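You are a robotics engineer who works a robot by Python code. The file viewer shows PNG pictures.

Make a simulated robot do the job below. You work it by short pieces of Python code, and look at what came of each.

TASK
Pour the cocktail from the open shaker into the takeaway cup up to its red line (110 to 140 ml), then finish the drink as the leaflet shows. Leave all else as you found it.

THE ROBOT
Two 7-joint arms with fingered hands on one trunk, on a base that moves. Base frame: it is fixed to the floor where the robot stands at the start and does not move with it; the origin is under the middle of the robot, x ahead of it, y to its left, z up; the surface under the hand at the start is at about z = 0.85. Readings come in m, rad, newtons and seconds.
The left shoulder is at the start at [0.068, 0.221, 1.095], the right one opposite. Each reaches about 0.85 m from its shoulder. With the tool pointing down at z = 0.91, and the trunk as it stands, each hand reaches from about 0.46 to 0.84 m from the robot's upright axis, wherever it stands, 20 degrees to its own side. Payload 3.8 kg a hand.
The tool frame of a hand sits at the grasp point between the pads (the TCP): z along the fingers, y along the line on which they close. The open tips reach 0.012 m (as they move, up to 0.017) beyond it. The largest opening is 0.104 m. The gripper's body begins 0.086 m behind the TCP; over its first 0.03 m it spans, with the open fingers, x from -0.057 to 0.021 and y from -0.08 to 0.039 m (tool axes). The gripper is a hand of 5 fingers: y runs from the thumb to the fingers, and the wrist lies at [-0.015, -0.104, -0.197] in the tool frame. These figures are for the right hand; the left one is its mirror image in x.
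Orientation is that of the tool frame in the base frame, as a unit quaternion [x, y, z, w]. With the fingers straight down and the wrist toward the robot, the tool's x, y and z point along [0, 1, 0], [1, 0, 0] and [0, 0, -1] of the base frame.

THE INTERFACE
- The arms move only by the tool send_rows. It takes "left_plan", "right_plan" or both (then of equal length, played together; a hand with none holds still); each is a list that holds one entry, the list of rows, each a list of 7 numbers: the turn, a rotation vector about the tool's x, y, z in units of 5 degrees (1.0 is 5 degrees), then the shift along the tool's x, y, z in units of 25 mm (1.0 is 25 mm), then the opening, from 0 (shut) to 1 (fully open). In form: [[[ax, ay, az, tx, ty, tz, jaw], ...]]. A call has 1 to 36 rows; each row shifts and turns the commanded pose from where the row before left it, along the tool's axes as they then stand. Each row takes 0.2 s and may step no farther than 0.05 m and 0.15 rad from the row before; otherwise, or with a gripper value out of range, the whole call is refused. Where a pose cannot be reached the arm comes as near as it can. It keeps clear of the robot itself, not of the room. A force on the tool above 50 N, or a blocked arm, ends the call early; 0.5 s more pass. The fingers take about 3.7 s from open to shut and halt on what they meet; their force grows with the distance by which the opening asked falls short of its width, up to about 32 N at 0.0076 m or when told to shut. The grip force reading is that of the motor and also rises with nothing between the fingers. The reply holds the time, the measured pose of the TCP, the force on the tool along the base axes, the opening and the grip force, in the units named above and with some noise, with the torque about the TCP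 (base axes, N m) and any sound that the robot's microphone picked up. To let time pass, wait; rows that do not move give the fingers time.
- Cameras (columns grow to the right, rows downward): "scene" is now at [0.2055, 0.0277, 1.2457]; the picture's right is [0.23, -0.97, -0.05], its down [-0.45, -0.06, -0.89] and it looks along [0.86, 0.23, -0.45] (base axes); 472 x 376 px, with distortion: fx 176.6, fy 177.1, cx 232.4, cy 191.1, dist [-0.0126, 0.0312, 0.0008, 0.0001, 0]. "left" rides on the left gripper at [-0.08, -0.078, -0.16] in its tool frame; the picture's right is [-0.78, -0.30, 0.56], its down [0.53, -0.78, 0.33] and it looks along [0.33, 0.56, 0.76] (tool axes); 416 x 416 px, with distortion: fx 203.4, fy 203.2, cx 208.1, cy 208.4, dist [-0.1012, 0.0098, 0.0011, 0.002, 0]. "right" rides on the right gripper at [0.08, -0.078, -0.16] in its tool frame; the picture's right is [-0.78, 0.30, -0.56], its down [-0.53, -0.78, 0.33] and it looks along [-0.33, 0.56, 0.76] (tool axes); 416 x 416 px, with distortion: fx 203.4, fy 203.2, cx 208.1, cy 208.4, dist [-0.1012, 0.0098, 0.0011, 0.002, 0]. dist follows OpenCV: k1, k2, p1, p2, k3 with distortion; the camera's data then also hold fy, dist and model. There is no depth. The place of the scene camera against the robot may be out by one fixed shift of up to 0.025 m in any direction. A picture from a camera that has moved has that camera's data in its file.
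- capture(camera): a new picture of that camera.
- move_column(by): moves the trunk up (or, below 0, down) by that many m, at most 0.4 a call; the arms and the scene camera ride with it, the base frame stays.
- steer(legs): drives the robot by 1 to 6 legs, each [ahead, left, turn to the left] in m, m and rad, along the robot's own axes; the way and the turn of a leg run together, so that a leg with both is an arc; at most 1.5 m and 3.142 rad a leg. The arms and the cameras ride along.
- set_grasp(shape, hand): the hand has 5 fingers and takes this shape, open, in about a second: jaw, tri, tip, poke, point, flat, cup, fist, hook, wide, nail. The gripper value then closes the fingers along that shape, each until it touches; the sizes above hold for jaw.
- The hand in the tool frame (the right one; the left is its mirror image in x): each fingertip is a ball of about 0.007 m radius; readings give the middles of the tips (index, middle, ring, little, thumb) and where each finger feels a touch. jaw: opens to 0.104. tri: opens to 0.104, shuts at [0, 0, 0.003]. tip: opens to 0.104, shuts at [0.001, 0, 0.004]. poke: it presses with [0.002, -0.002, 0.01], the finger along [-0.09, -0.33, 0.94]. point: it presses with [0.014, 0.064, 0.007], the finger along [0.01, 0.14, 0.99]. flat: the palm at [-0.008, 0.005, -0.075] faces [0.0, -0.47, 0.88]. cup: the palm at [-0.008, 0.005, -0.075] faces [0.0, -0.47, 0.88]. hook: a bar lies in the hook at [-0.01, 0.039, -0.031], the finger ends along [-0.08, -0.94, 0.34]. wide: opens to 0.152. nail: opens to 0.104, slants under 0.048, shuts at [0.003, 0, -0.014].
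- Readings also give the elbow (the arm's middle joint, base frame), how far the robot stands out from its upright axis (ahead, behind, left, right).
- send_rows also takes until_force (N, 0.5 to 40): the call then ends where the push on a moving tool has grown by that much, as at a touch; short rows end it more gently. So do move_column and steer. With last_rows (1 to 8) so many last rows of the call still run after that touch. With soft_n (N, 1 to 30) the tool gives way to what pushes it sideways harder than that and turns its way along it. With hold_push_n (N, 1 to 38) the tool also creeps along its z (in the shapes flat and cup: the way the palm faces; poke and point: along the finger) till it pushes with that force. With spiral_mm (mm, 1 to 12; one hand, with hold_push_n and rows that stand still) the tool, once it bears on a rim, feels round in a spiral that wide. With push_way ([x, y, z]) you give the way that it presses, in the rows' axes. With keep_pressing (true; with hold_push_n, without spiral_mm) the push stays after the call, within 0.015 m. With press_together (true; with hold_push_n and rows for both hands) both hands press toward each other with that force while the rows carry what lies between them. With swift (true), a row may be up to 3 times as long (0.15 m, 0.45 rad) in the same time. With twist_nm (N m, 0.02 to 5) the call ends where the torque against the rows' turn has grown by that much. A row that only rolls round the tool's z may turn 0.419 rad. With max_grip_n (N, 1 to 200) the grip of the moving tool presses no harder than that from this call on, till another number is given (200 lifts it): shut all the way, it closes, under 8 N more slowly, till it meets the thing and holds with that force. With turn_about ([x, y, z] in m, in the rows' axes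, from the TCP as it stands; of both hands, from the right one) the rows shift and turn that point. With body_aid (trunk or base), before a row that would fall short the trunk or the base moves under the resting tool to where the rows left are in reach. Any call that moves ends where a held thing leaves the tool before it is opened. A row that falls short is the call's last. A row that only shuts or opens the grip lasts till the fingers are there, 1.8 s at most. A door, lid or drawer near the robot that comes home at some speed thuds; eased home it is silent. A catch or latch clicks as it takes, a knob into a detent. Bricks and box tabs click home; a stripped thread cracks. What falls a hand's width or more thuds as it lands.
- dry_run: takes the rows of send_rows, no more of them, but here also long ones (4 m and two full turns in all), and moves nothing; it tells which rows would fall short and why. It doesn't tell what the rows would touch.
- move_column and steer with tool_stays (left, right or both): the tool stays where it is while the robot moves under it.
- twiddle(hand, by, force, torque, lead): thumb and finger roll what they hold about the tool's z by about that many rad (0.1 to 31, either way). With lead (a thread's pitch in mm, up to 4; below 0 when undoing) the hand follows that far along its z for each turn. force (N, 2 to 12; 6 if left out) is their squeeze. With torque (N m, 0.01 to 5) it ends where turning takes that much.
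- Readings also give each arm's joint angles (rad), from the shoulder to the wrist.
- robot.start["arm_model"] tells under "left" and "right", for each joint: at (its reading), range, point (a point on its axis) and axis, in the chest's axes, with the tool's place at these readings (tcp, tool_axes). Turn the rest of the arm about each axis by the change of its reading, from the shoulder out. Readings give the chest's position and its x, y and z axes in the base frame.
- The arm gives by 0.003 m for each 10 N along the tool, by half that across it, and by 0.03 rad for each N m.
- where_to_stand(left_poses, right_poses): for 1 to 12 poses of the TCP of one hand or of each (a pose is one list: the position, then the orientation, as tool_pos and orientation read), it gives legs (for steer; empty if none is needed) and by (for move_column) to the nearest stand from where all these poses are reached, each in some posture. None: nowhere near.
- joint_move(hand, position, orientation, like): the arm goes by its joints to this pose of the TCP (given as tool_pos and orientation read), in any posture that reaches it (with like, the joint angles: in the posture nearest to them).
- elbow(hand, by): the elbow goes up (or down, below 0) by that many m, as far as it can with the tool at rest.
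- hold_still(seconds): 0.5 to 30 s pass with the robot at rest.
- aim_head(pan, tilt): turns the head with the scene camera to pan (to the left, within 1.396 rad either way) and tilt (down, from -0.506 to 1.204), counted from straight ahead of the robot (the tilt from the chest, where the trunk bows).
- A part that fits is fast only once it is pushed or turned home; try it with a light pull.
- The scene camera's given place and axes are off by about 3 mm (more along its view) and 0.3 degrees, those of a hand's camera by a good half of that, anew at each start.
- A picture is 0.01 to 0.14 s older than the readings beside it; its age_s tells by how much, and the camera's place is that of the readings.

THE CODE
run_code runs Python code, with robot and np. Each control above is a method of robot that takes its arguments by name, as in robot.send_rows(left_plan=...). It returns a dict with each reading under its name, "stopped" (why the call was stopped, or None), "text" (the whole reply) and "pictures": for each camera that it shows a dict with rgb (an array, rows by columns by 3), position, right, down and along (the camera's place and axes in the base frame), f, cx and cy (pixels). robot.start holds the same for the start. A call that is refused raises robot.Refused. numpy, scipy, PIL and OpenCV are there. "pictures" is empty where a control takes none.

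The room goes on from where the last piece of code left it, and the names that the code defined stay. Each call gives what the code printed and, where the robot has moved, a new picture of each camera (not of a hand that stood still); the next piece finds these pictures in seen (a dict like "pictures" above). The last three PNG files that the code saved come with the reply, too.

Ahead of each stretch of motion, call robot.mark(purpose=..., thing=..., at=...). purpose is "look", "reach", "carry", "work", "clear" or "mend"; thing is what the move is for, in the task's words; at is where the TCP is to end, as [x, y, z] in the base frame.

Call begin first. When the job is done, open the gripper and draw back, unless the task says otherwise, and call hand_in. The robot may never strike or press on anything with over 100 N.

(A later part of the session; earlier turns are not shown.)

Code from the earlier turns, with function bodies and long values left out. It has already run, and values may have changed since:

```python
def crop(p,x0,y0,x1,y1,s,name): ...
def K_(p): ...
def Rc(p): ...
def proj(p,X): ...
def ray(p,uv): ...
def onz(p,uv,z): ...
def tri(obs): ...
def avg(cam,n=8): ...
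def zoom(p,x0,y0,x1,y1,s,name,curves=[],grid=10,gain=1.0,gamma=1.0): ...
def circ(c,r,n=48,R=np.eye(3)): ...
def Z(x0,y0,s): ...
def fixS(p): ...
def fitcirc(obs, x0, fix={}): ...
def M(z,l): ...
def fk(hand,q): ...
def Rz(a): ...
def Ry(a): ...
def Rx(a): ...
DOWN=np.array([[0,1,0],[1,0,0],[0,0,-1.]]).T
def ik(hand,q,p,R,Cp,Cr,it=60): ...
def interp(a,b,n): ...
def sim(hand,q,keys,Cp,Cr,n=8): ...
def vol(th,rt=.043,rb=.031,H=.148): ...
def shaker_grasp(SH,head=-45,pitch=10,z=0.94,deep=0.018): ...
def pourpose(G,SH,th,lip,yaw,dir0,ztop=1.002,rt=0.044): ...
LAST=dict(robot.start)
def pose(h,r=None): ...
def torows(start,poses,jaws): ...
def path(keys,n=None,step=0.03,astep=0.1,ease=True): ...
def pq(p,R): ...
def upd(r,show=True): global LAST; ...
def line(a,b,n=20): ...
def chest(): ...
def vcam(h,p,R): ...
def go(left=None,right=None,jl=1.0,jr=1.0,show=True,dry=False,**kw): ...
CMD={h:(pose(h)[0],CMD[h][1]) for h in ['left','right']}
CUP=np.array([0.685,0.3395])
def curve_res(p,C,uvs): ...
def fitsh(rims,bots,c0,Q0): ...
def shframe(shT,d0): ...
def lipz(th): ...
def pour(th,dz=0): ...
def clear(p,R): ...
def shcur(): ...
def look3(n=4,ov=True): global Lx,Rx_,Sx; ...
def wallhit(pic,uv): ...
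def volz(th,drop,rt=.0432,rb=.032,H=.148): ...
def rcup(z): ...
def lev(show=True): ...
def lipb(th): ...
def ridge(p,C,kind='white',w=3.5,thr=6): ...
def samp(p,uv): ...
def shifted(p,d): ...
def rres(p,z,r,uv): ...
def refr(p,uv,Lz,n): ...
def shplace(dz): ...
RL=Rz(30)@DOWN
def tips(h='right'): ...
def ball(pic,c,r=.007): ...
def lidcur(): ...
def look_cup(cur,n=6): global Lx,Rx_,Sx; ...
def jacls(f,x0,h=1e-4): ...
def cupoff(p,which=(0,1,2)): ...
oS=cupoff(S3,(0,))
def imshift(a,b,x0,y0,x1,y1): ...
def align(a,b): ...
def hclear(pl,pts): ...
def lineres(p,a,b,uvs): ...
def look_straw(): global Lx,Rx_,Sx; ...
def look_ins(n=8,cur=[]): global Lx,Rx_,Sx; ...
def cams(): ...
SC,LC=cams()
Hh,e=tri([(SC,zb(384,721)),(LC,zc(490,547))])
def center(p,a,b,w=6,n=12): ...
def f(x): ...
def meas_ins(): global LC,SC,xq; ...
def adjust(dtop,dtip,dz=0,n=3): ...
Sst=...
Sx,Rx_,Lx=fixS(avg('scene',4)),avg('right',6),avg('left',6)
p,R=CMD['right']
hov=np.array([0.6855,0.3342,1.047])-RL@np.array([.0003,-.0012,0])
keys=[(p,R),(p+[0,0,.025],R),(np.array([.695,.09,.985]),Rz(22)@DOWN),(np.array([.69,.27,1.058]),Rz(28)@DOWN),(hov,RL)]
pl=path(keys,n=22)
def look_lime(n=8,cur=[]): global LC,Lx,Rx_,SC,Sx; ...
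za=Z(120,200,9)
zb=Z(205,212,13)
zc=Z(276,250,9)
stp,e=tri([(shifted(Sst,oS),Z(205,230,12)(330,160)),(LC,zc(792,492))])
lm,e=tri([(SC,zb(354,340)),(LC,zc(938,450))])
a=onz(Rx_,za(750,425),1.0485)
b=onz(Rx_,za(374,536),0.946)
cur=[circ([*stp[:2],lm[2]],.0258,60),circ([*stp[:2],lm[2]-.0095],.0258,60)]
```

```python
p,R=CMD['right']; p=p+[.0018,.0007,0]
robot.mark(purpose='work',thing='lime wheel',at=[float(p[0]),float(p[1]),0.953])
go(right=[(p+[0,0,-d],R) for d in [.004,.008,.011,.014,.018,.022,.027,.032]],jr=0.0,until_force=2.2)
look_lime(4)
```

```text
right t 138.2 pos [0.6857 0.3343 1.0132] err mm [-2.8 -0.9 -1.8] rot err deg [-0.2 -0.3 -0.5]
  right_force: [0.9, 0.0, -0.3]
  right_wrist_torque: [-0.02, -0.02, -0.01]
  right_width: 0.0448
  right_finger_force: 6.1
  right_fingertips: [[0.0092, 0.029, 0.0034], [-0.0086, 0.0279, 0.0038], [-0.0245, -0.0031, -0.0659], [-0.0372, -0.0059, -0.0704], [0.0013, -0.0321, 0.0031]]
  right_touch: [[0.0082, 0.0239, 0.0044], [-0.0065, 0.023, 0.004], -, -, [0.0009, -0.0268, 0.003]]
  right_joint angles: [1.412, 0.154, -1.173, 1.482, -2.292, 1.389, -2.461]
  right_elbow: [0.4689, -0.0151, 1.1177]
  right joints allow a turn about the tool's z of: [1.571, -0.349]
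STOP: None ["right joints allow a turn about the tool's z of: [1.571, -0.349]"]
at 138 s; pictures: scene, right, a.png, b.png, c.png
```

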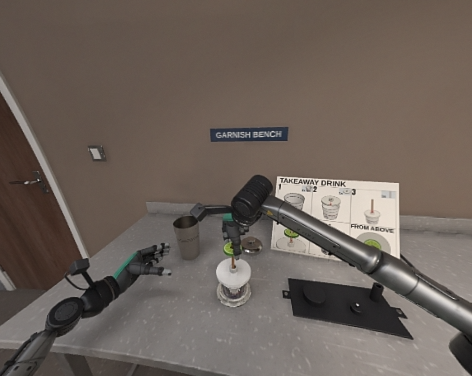

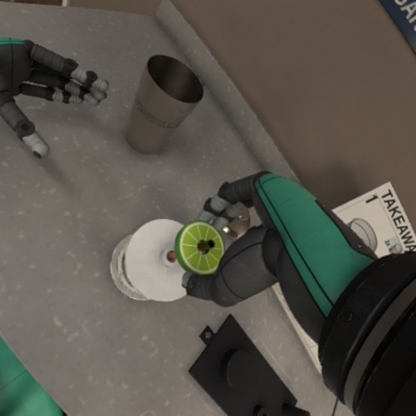

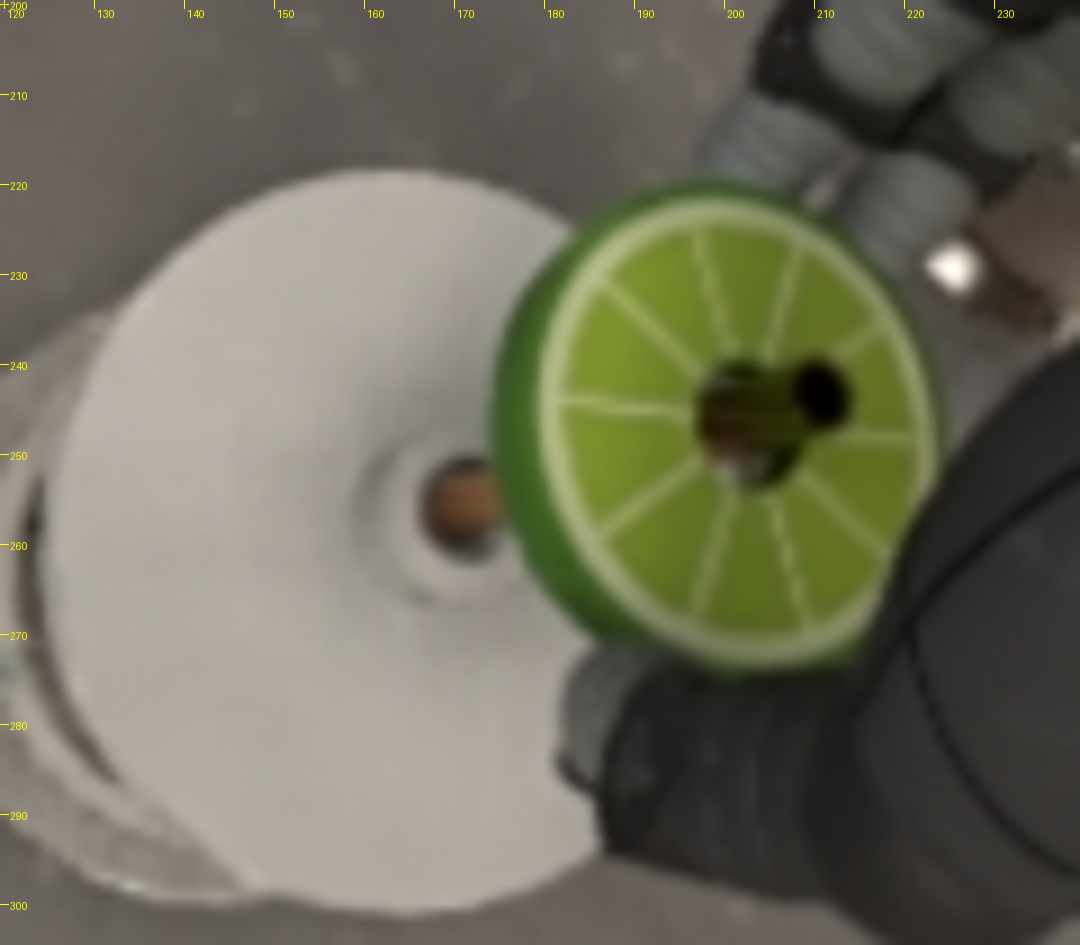

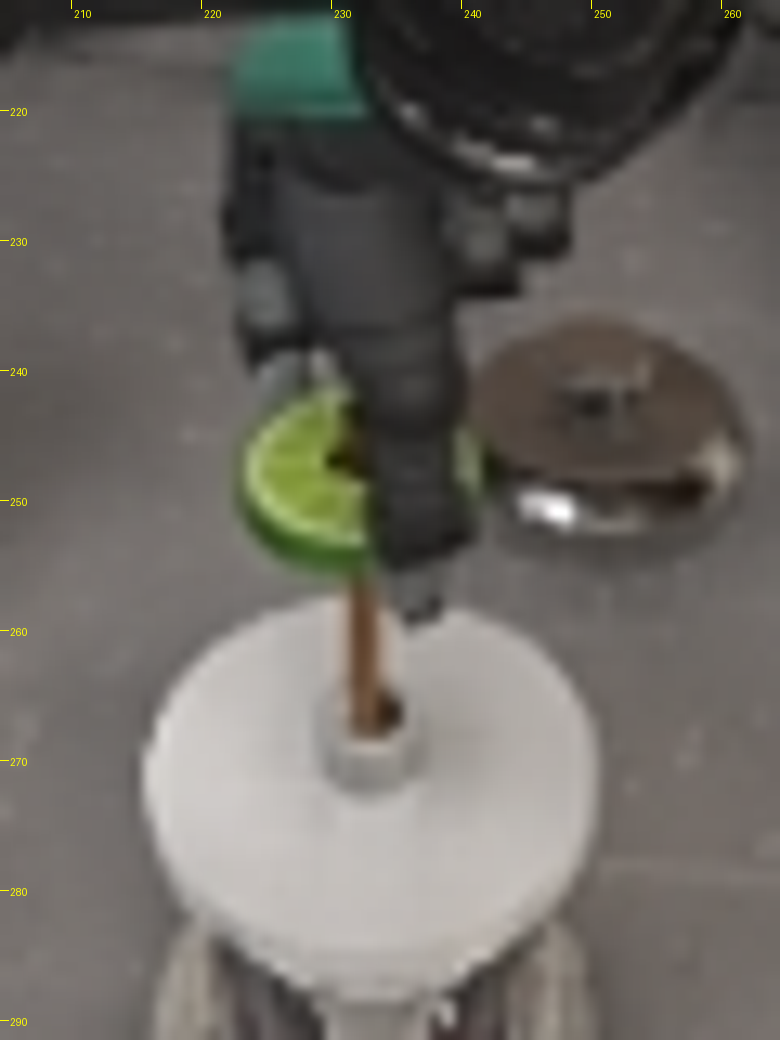

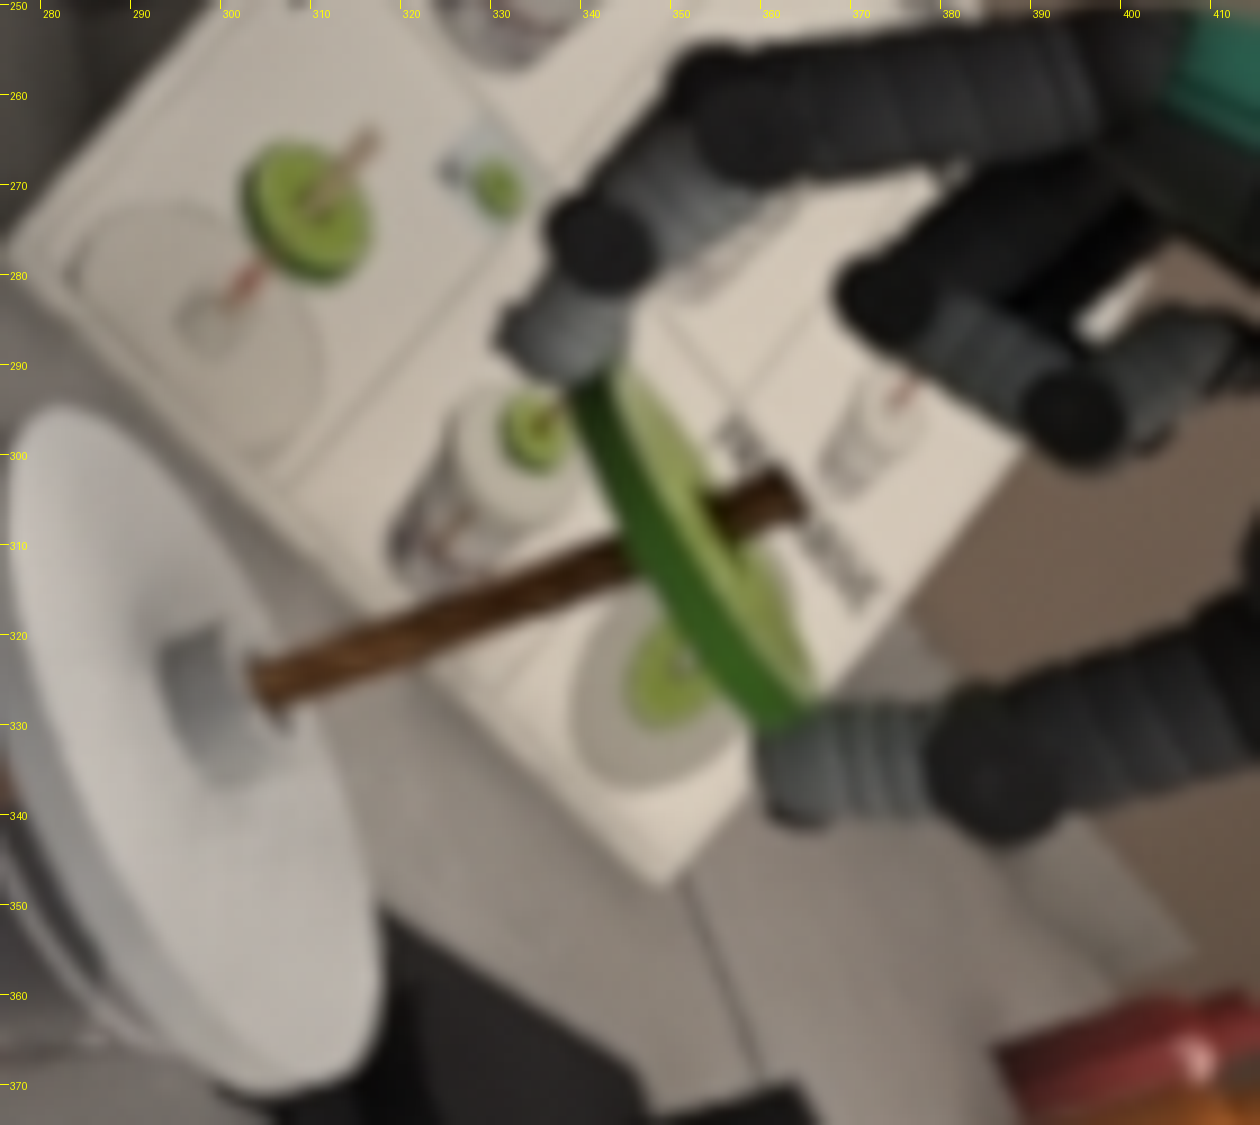

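```python
p,R=CMD['right']; p=p+[.0008,.0008,0]
go(right=[(p+[0,0,-d],R) for d in list(np.arange(1,11)*.005)+[.054,.057,.059,.061,.063,.065]],jr=0.0,until_force=2.2)
look_lime(4)
```

```text
right t 142.4 pos [0.6884 0.3355 0.9506] err mm [-0.9 -0.5  0.6] rot err deg [-0.2  0.1 -0.4]
  right_force: [-0.4, 0.6, 0.6]
  right_wrist_torque: [0.01, -0.01, -0.02]
  right_width: 0.0446
  right_finger_force: 6.2
  right_fingertips: [[0.0092, 0.029, 0.0034], [-0.0086, 0.0279, 0.0038], [-0.0245, -0.0031, -0.0659], [-0.0372, -0.0059, -0.0704], [0.0, -0.0319, 0.0033]]
  right_touch: [[0.0086, 0.0234, 0.0037], [-0.0056, 0.0227, 0.0041], -, -, [0.0006, -0.0276, 0.003]]
  right_joint angles: [1.318, 0.166, -1.236, 1.466, -2.365, 1.286, -2.447]
  right_elbow: [0.4603, -0.0185, 1.0888]
  right joints allow a turn about the tool's z of: [1.396, -0.349]
STOP: stopped in row 16 (right hand): the force on the tool changed by as much as was asked; the commanded pose now lies on the row's line, as far along as the tool got ["right joints allow a turn about the tool's z of: [1.396, -0.349]", "stopped in row 16 (right hand): the force on the tool changed by as much as was asked; the commanded pose now lies on the row's line, as far along as the tool got"]
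at 142 s; pictures: scene, right, a.png, b.png, c.png
```

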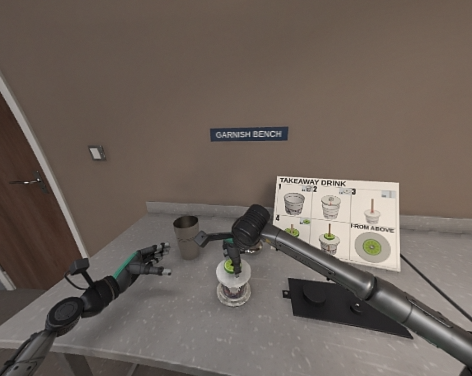

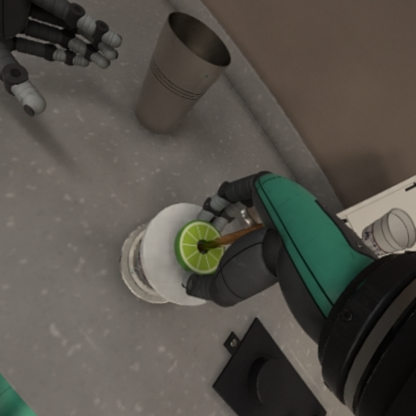

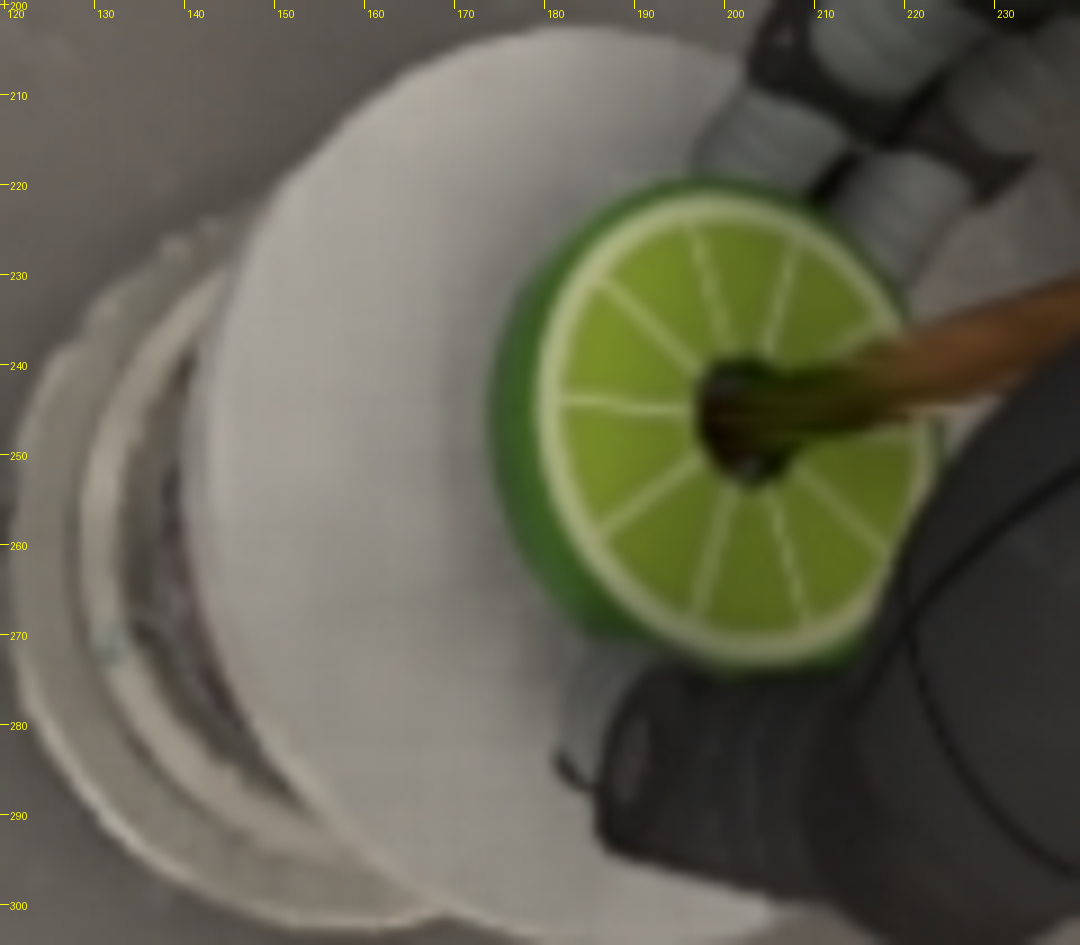

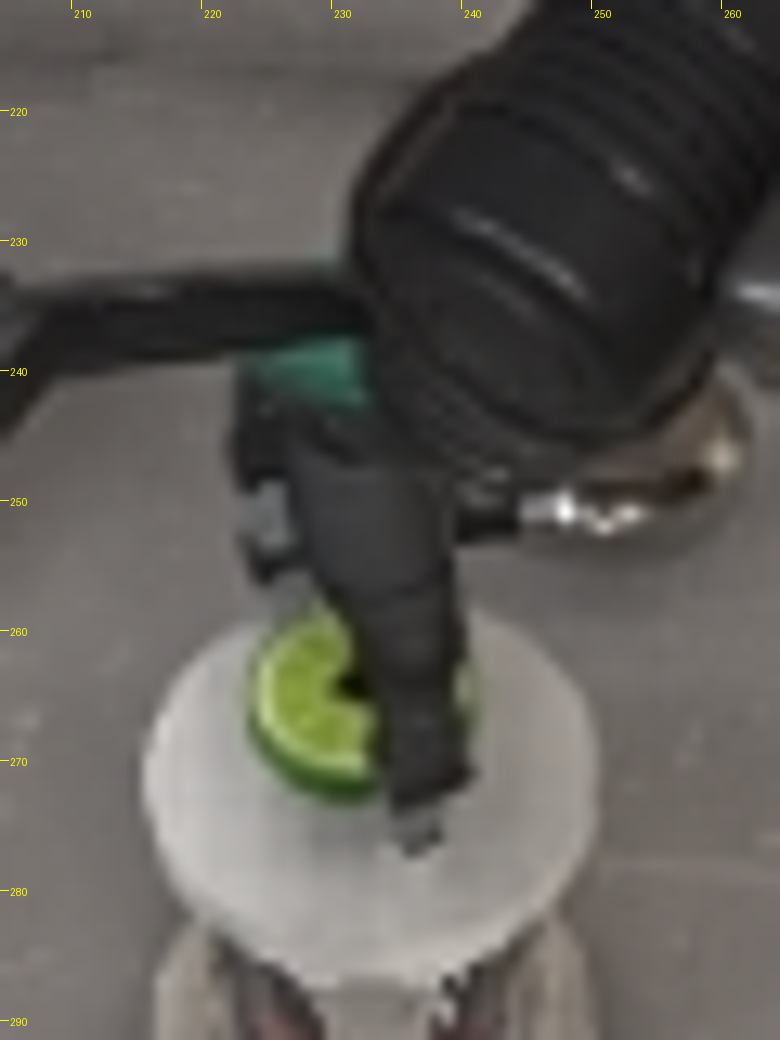

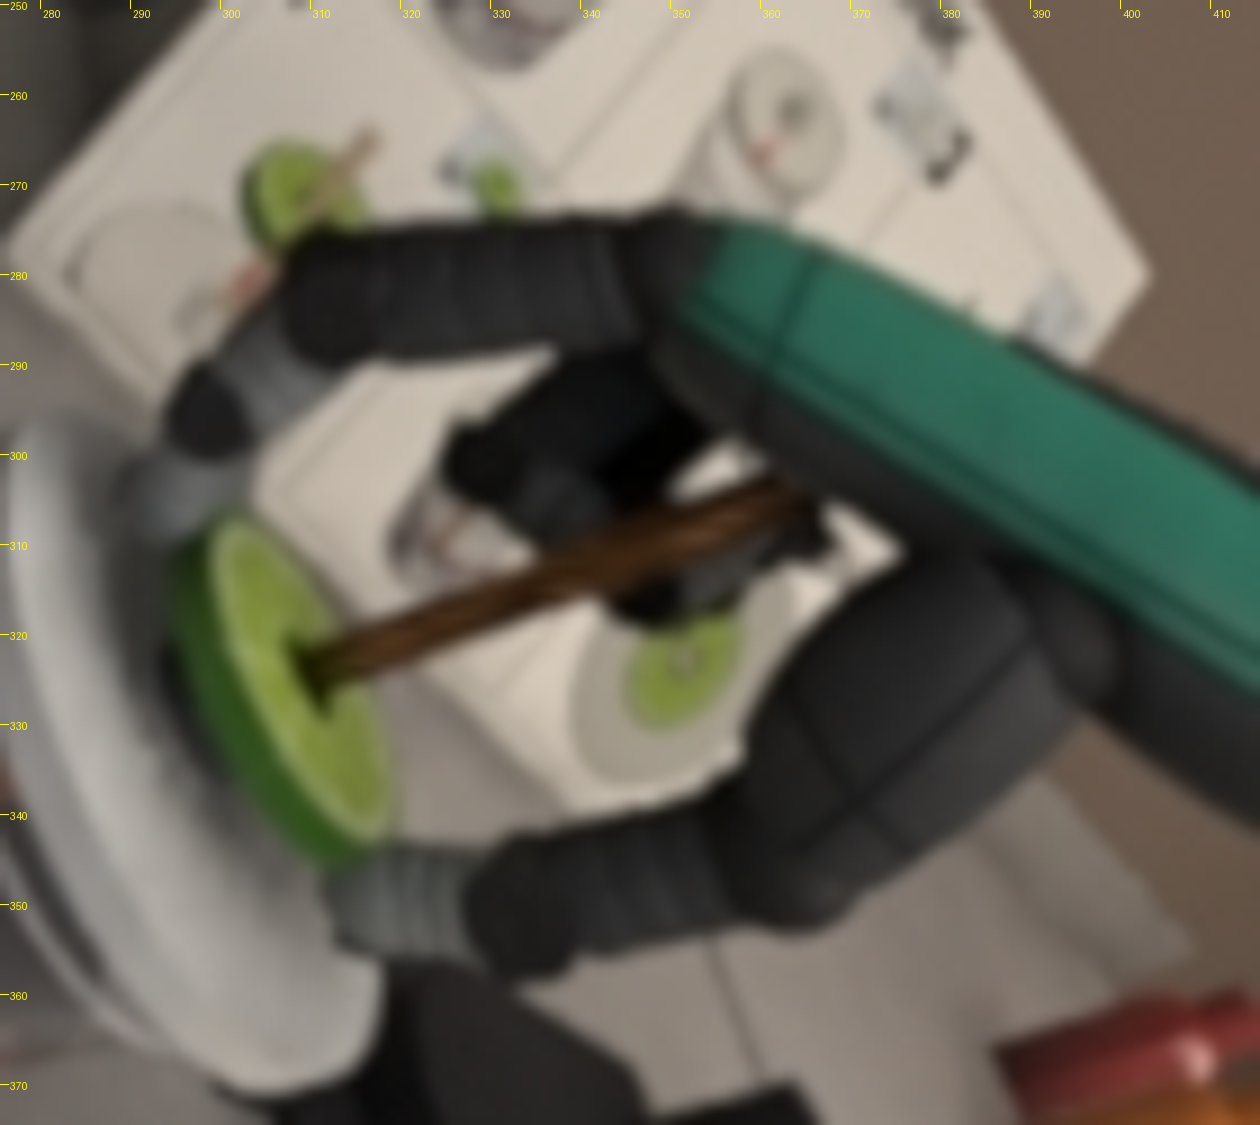

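```python
p,R=CMD['right']
end=(np.array([.60,.17,1.085]),Rz(22)@DOWN)
pr=path([(p,R),(p+[0,0,.05],R),(p+[0,0,.105],R),end],n=16)
pl=path([CMD['left'],(CMD['left'][0]+[-.07,.04,.035],CMD['left'][1])],n=16)
if go(pl,pr,jr=.8,dry=True):
    robot.mark(purpose='clear',thing='lime wheel',at=list(map(float,end[0])))
    go(right=[(p,R)],jr=.72,show=False); print(LAST['right_width'],'right_touch' in LAST['text'])
    if LAST['right_width']>.065: go(pl,pr,jr=.9)
Sx,Rx_,Lx=fixS(avg('scene',8)),avg('right',8),avg('left',8)
zoom(Sx,160,200,420,345,5,'b.png',[circ([.806,.544,1.001],.044)])
for P,nm in [(Rx_,'a.png'),(Lx,'c.png')]:
    u,v=proj(P,[*CUP,.94])[0].astype(int); zoom(P,max(0,u-75),max(0,v-75),min(416,u+75),min(416,v+75),7,nm)
```

```text
every row is in reach
left fingertips at the last pose, as now bent (base frame): [[0.645, 0.606, 1.001], [0.645, 0.607, 0.984], [0.642, 0.612, 0.968], [0.627, 0.628, 0.956], [0.548, 0.54, 0.995]]
right fingertips at the last pose, as now bent (base frame): [[0.624, 0.189, 1.081], [0.63, 0.172, 1.081], [0.607, 0.145, 1.151], [0.609, 0.133, 1.156], [0.571, 0.158, 1.082]]
STOP: None ["right joints allow a turn about the tool's z of: [1.396, -0.349]"]
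0.0752 False
left t 147.8 pos [0.595  0.5753 0.9955] err mm [0.  0.3 0.5] rot err deg [-0.1  0.2 -0. ]
  left_force: [0.2, -0.3, 0.0]
  left_wrist_torque: [0.0, 0.01, 0.01]
  left_width: 0.1041
  left_finger_force: 0.0
  left_fingertips: [[-0.0064, 0.0581, 0.0029], [0.0106, 0.0592, 0.0033], [0.0281, 0.0591, 0.0009], [0.0421, 0.056, -0.0186], [-0.0001, -0.0586, 0.0019]]
  left_joint angles: [-0.34, 0.398, 0.62, 2.101, 1.602, -0.716, 0.538]
  left_elbow: [0.093, 0.5706, 0.9357]
  left joints allow a turn about the tool's z of: [3.142, -2.967]
right t 147.8 pos [0.6002 0.17   1.0868] err mm [0.2 0.  1.8] rot err deg [0.1 0.1 0.6]
  right_force: [0.1, 0.0, -0.7]
  right_wrist_torque: [0.03, 0.01, -0.01]
  right_width: 0.0943
  right_finger_force: 0.0
  right_fingertips: [[0.0088, 0.0543, 0.0035], [-0.0078, 0.0541, 0.0039], [-0.0254, -0.0072, -0.0541], [-0.0365, -0.0089, -0.0604], [-0.0002, -0.0553, 0.0037]]
  right_joint angles: [1.372, 0.668, -0.935, 2.11, -2.077, 1.658, -2.321]
  right_elbow: [0.4258, -0.1587, 1.1245]
  right joints allow a turn about the tool's z of: [5.76, -0.524]
STOP: None ["left joints allow a turn about the tool's z of: [3.142, -2.967]", "right joints allow a turn about the tool's z of: [5.76, -0.524]"]
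at 148 s; pictures: scene, right, left, b.png, a.png, c.png
```

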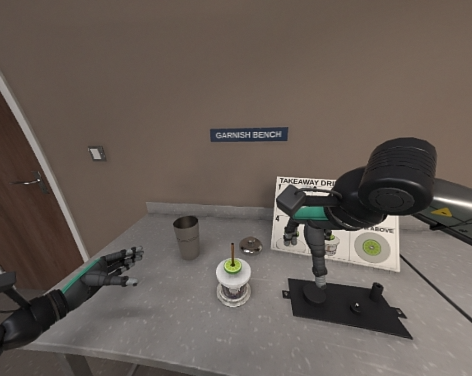

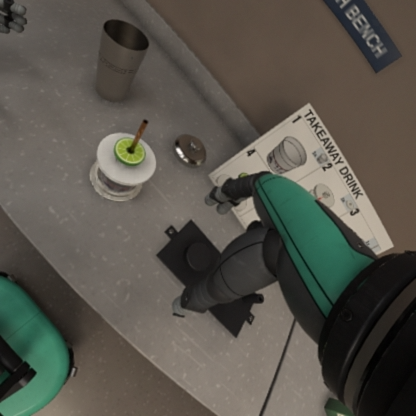

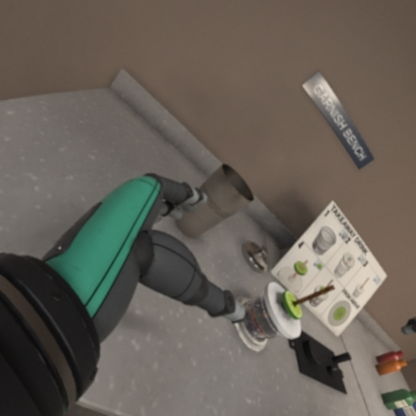

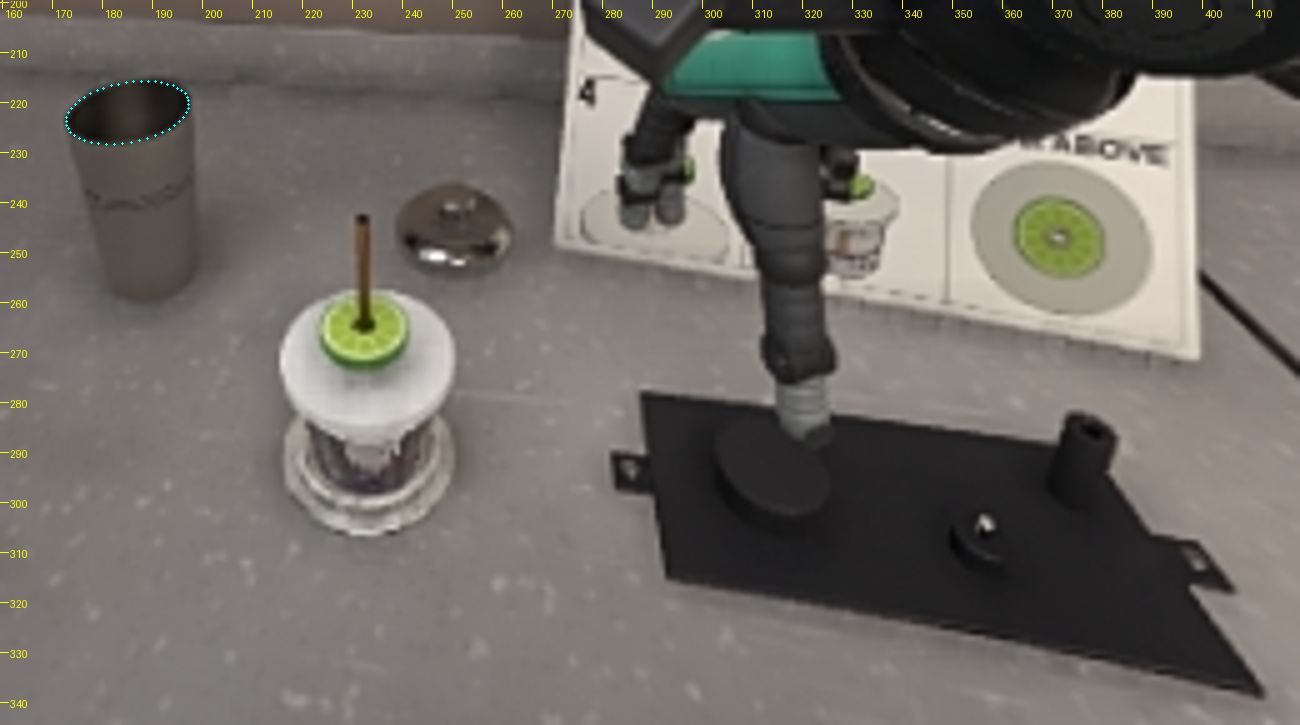

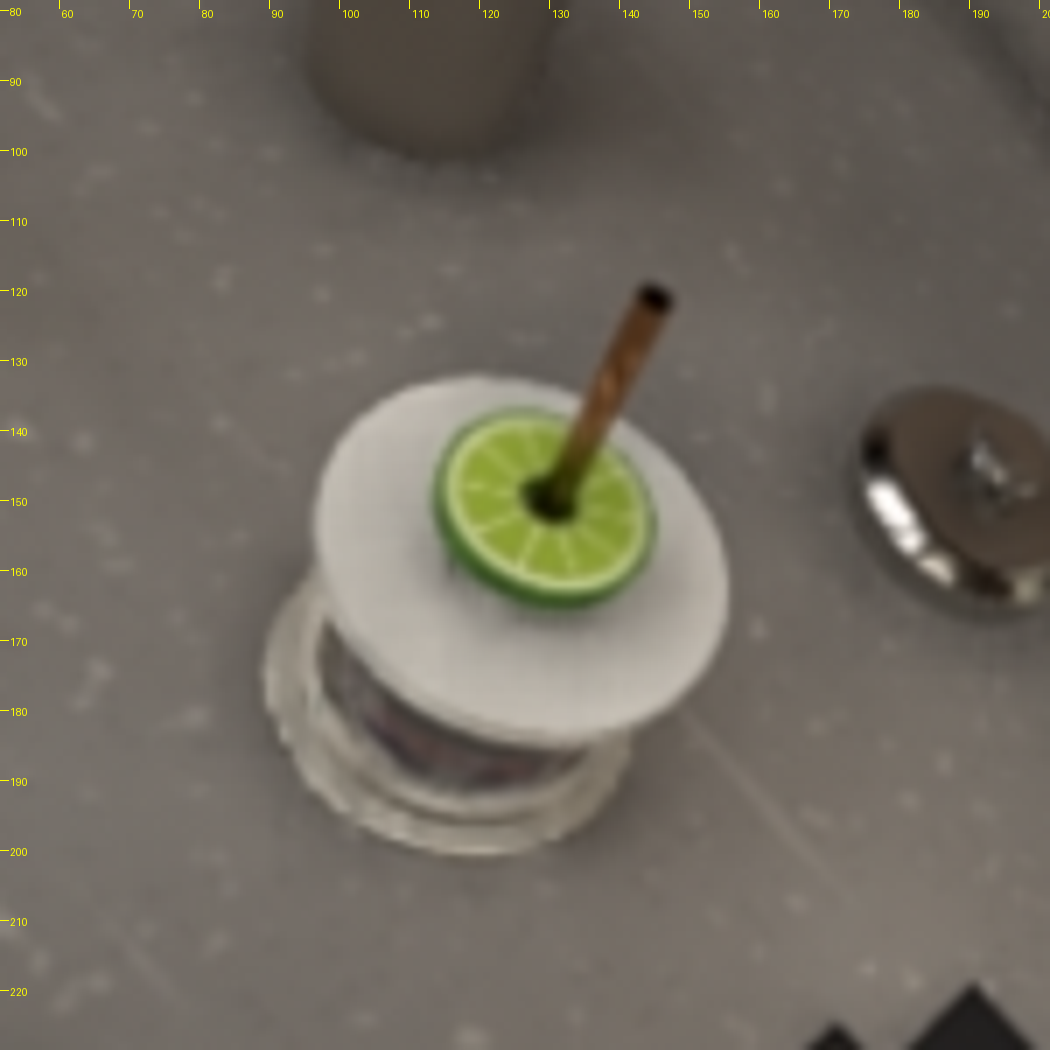

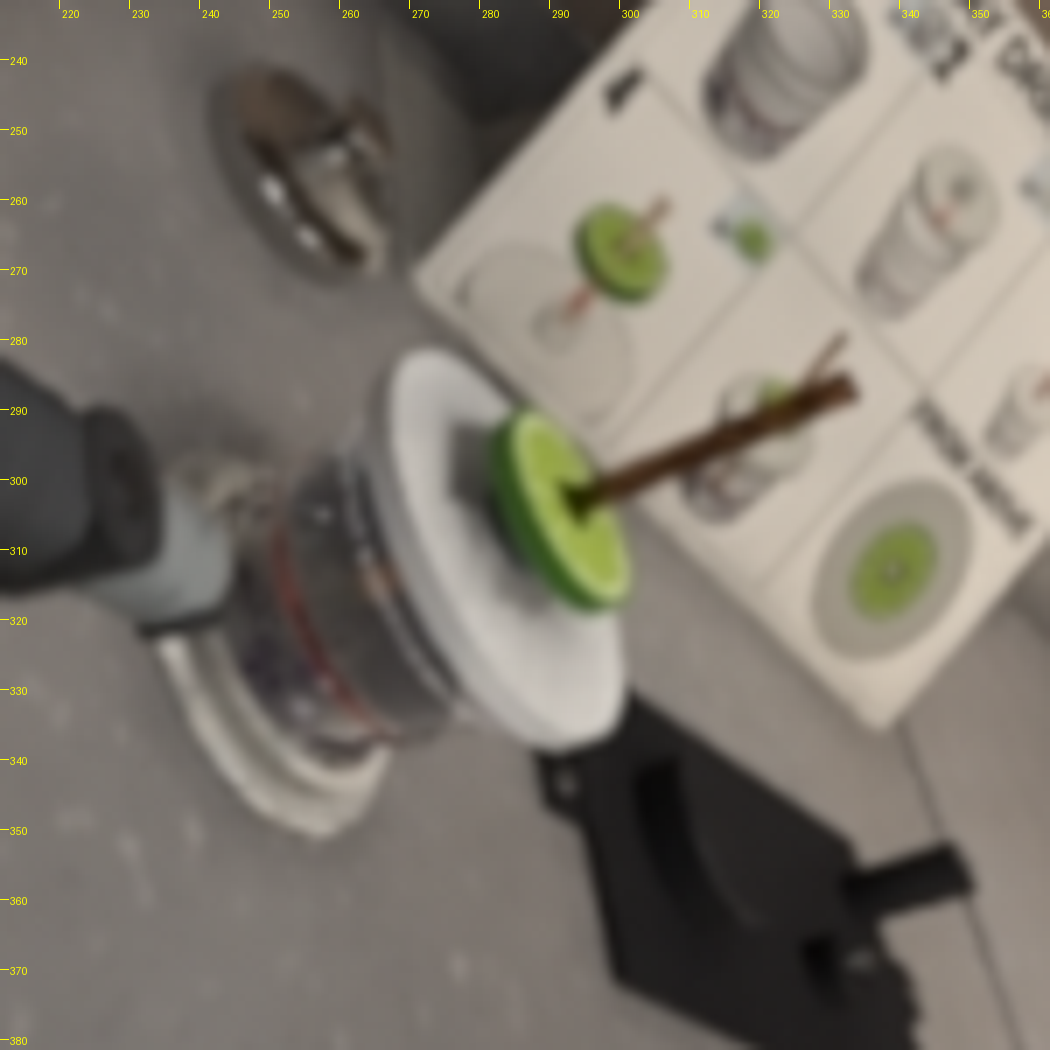

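Request:
hand_in()

```text
Handed in.
```

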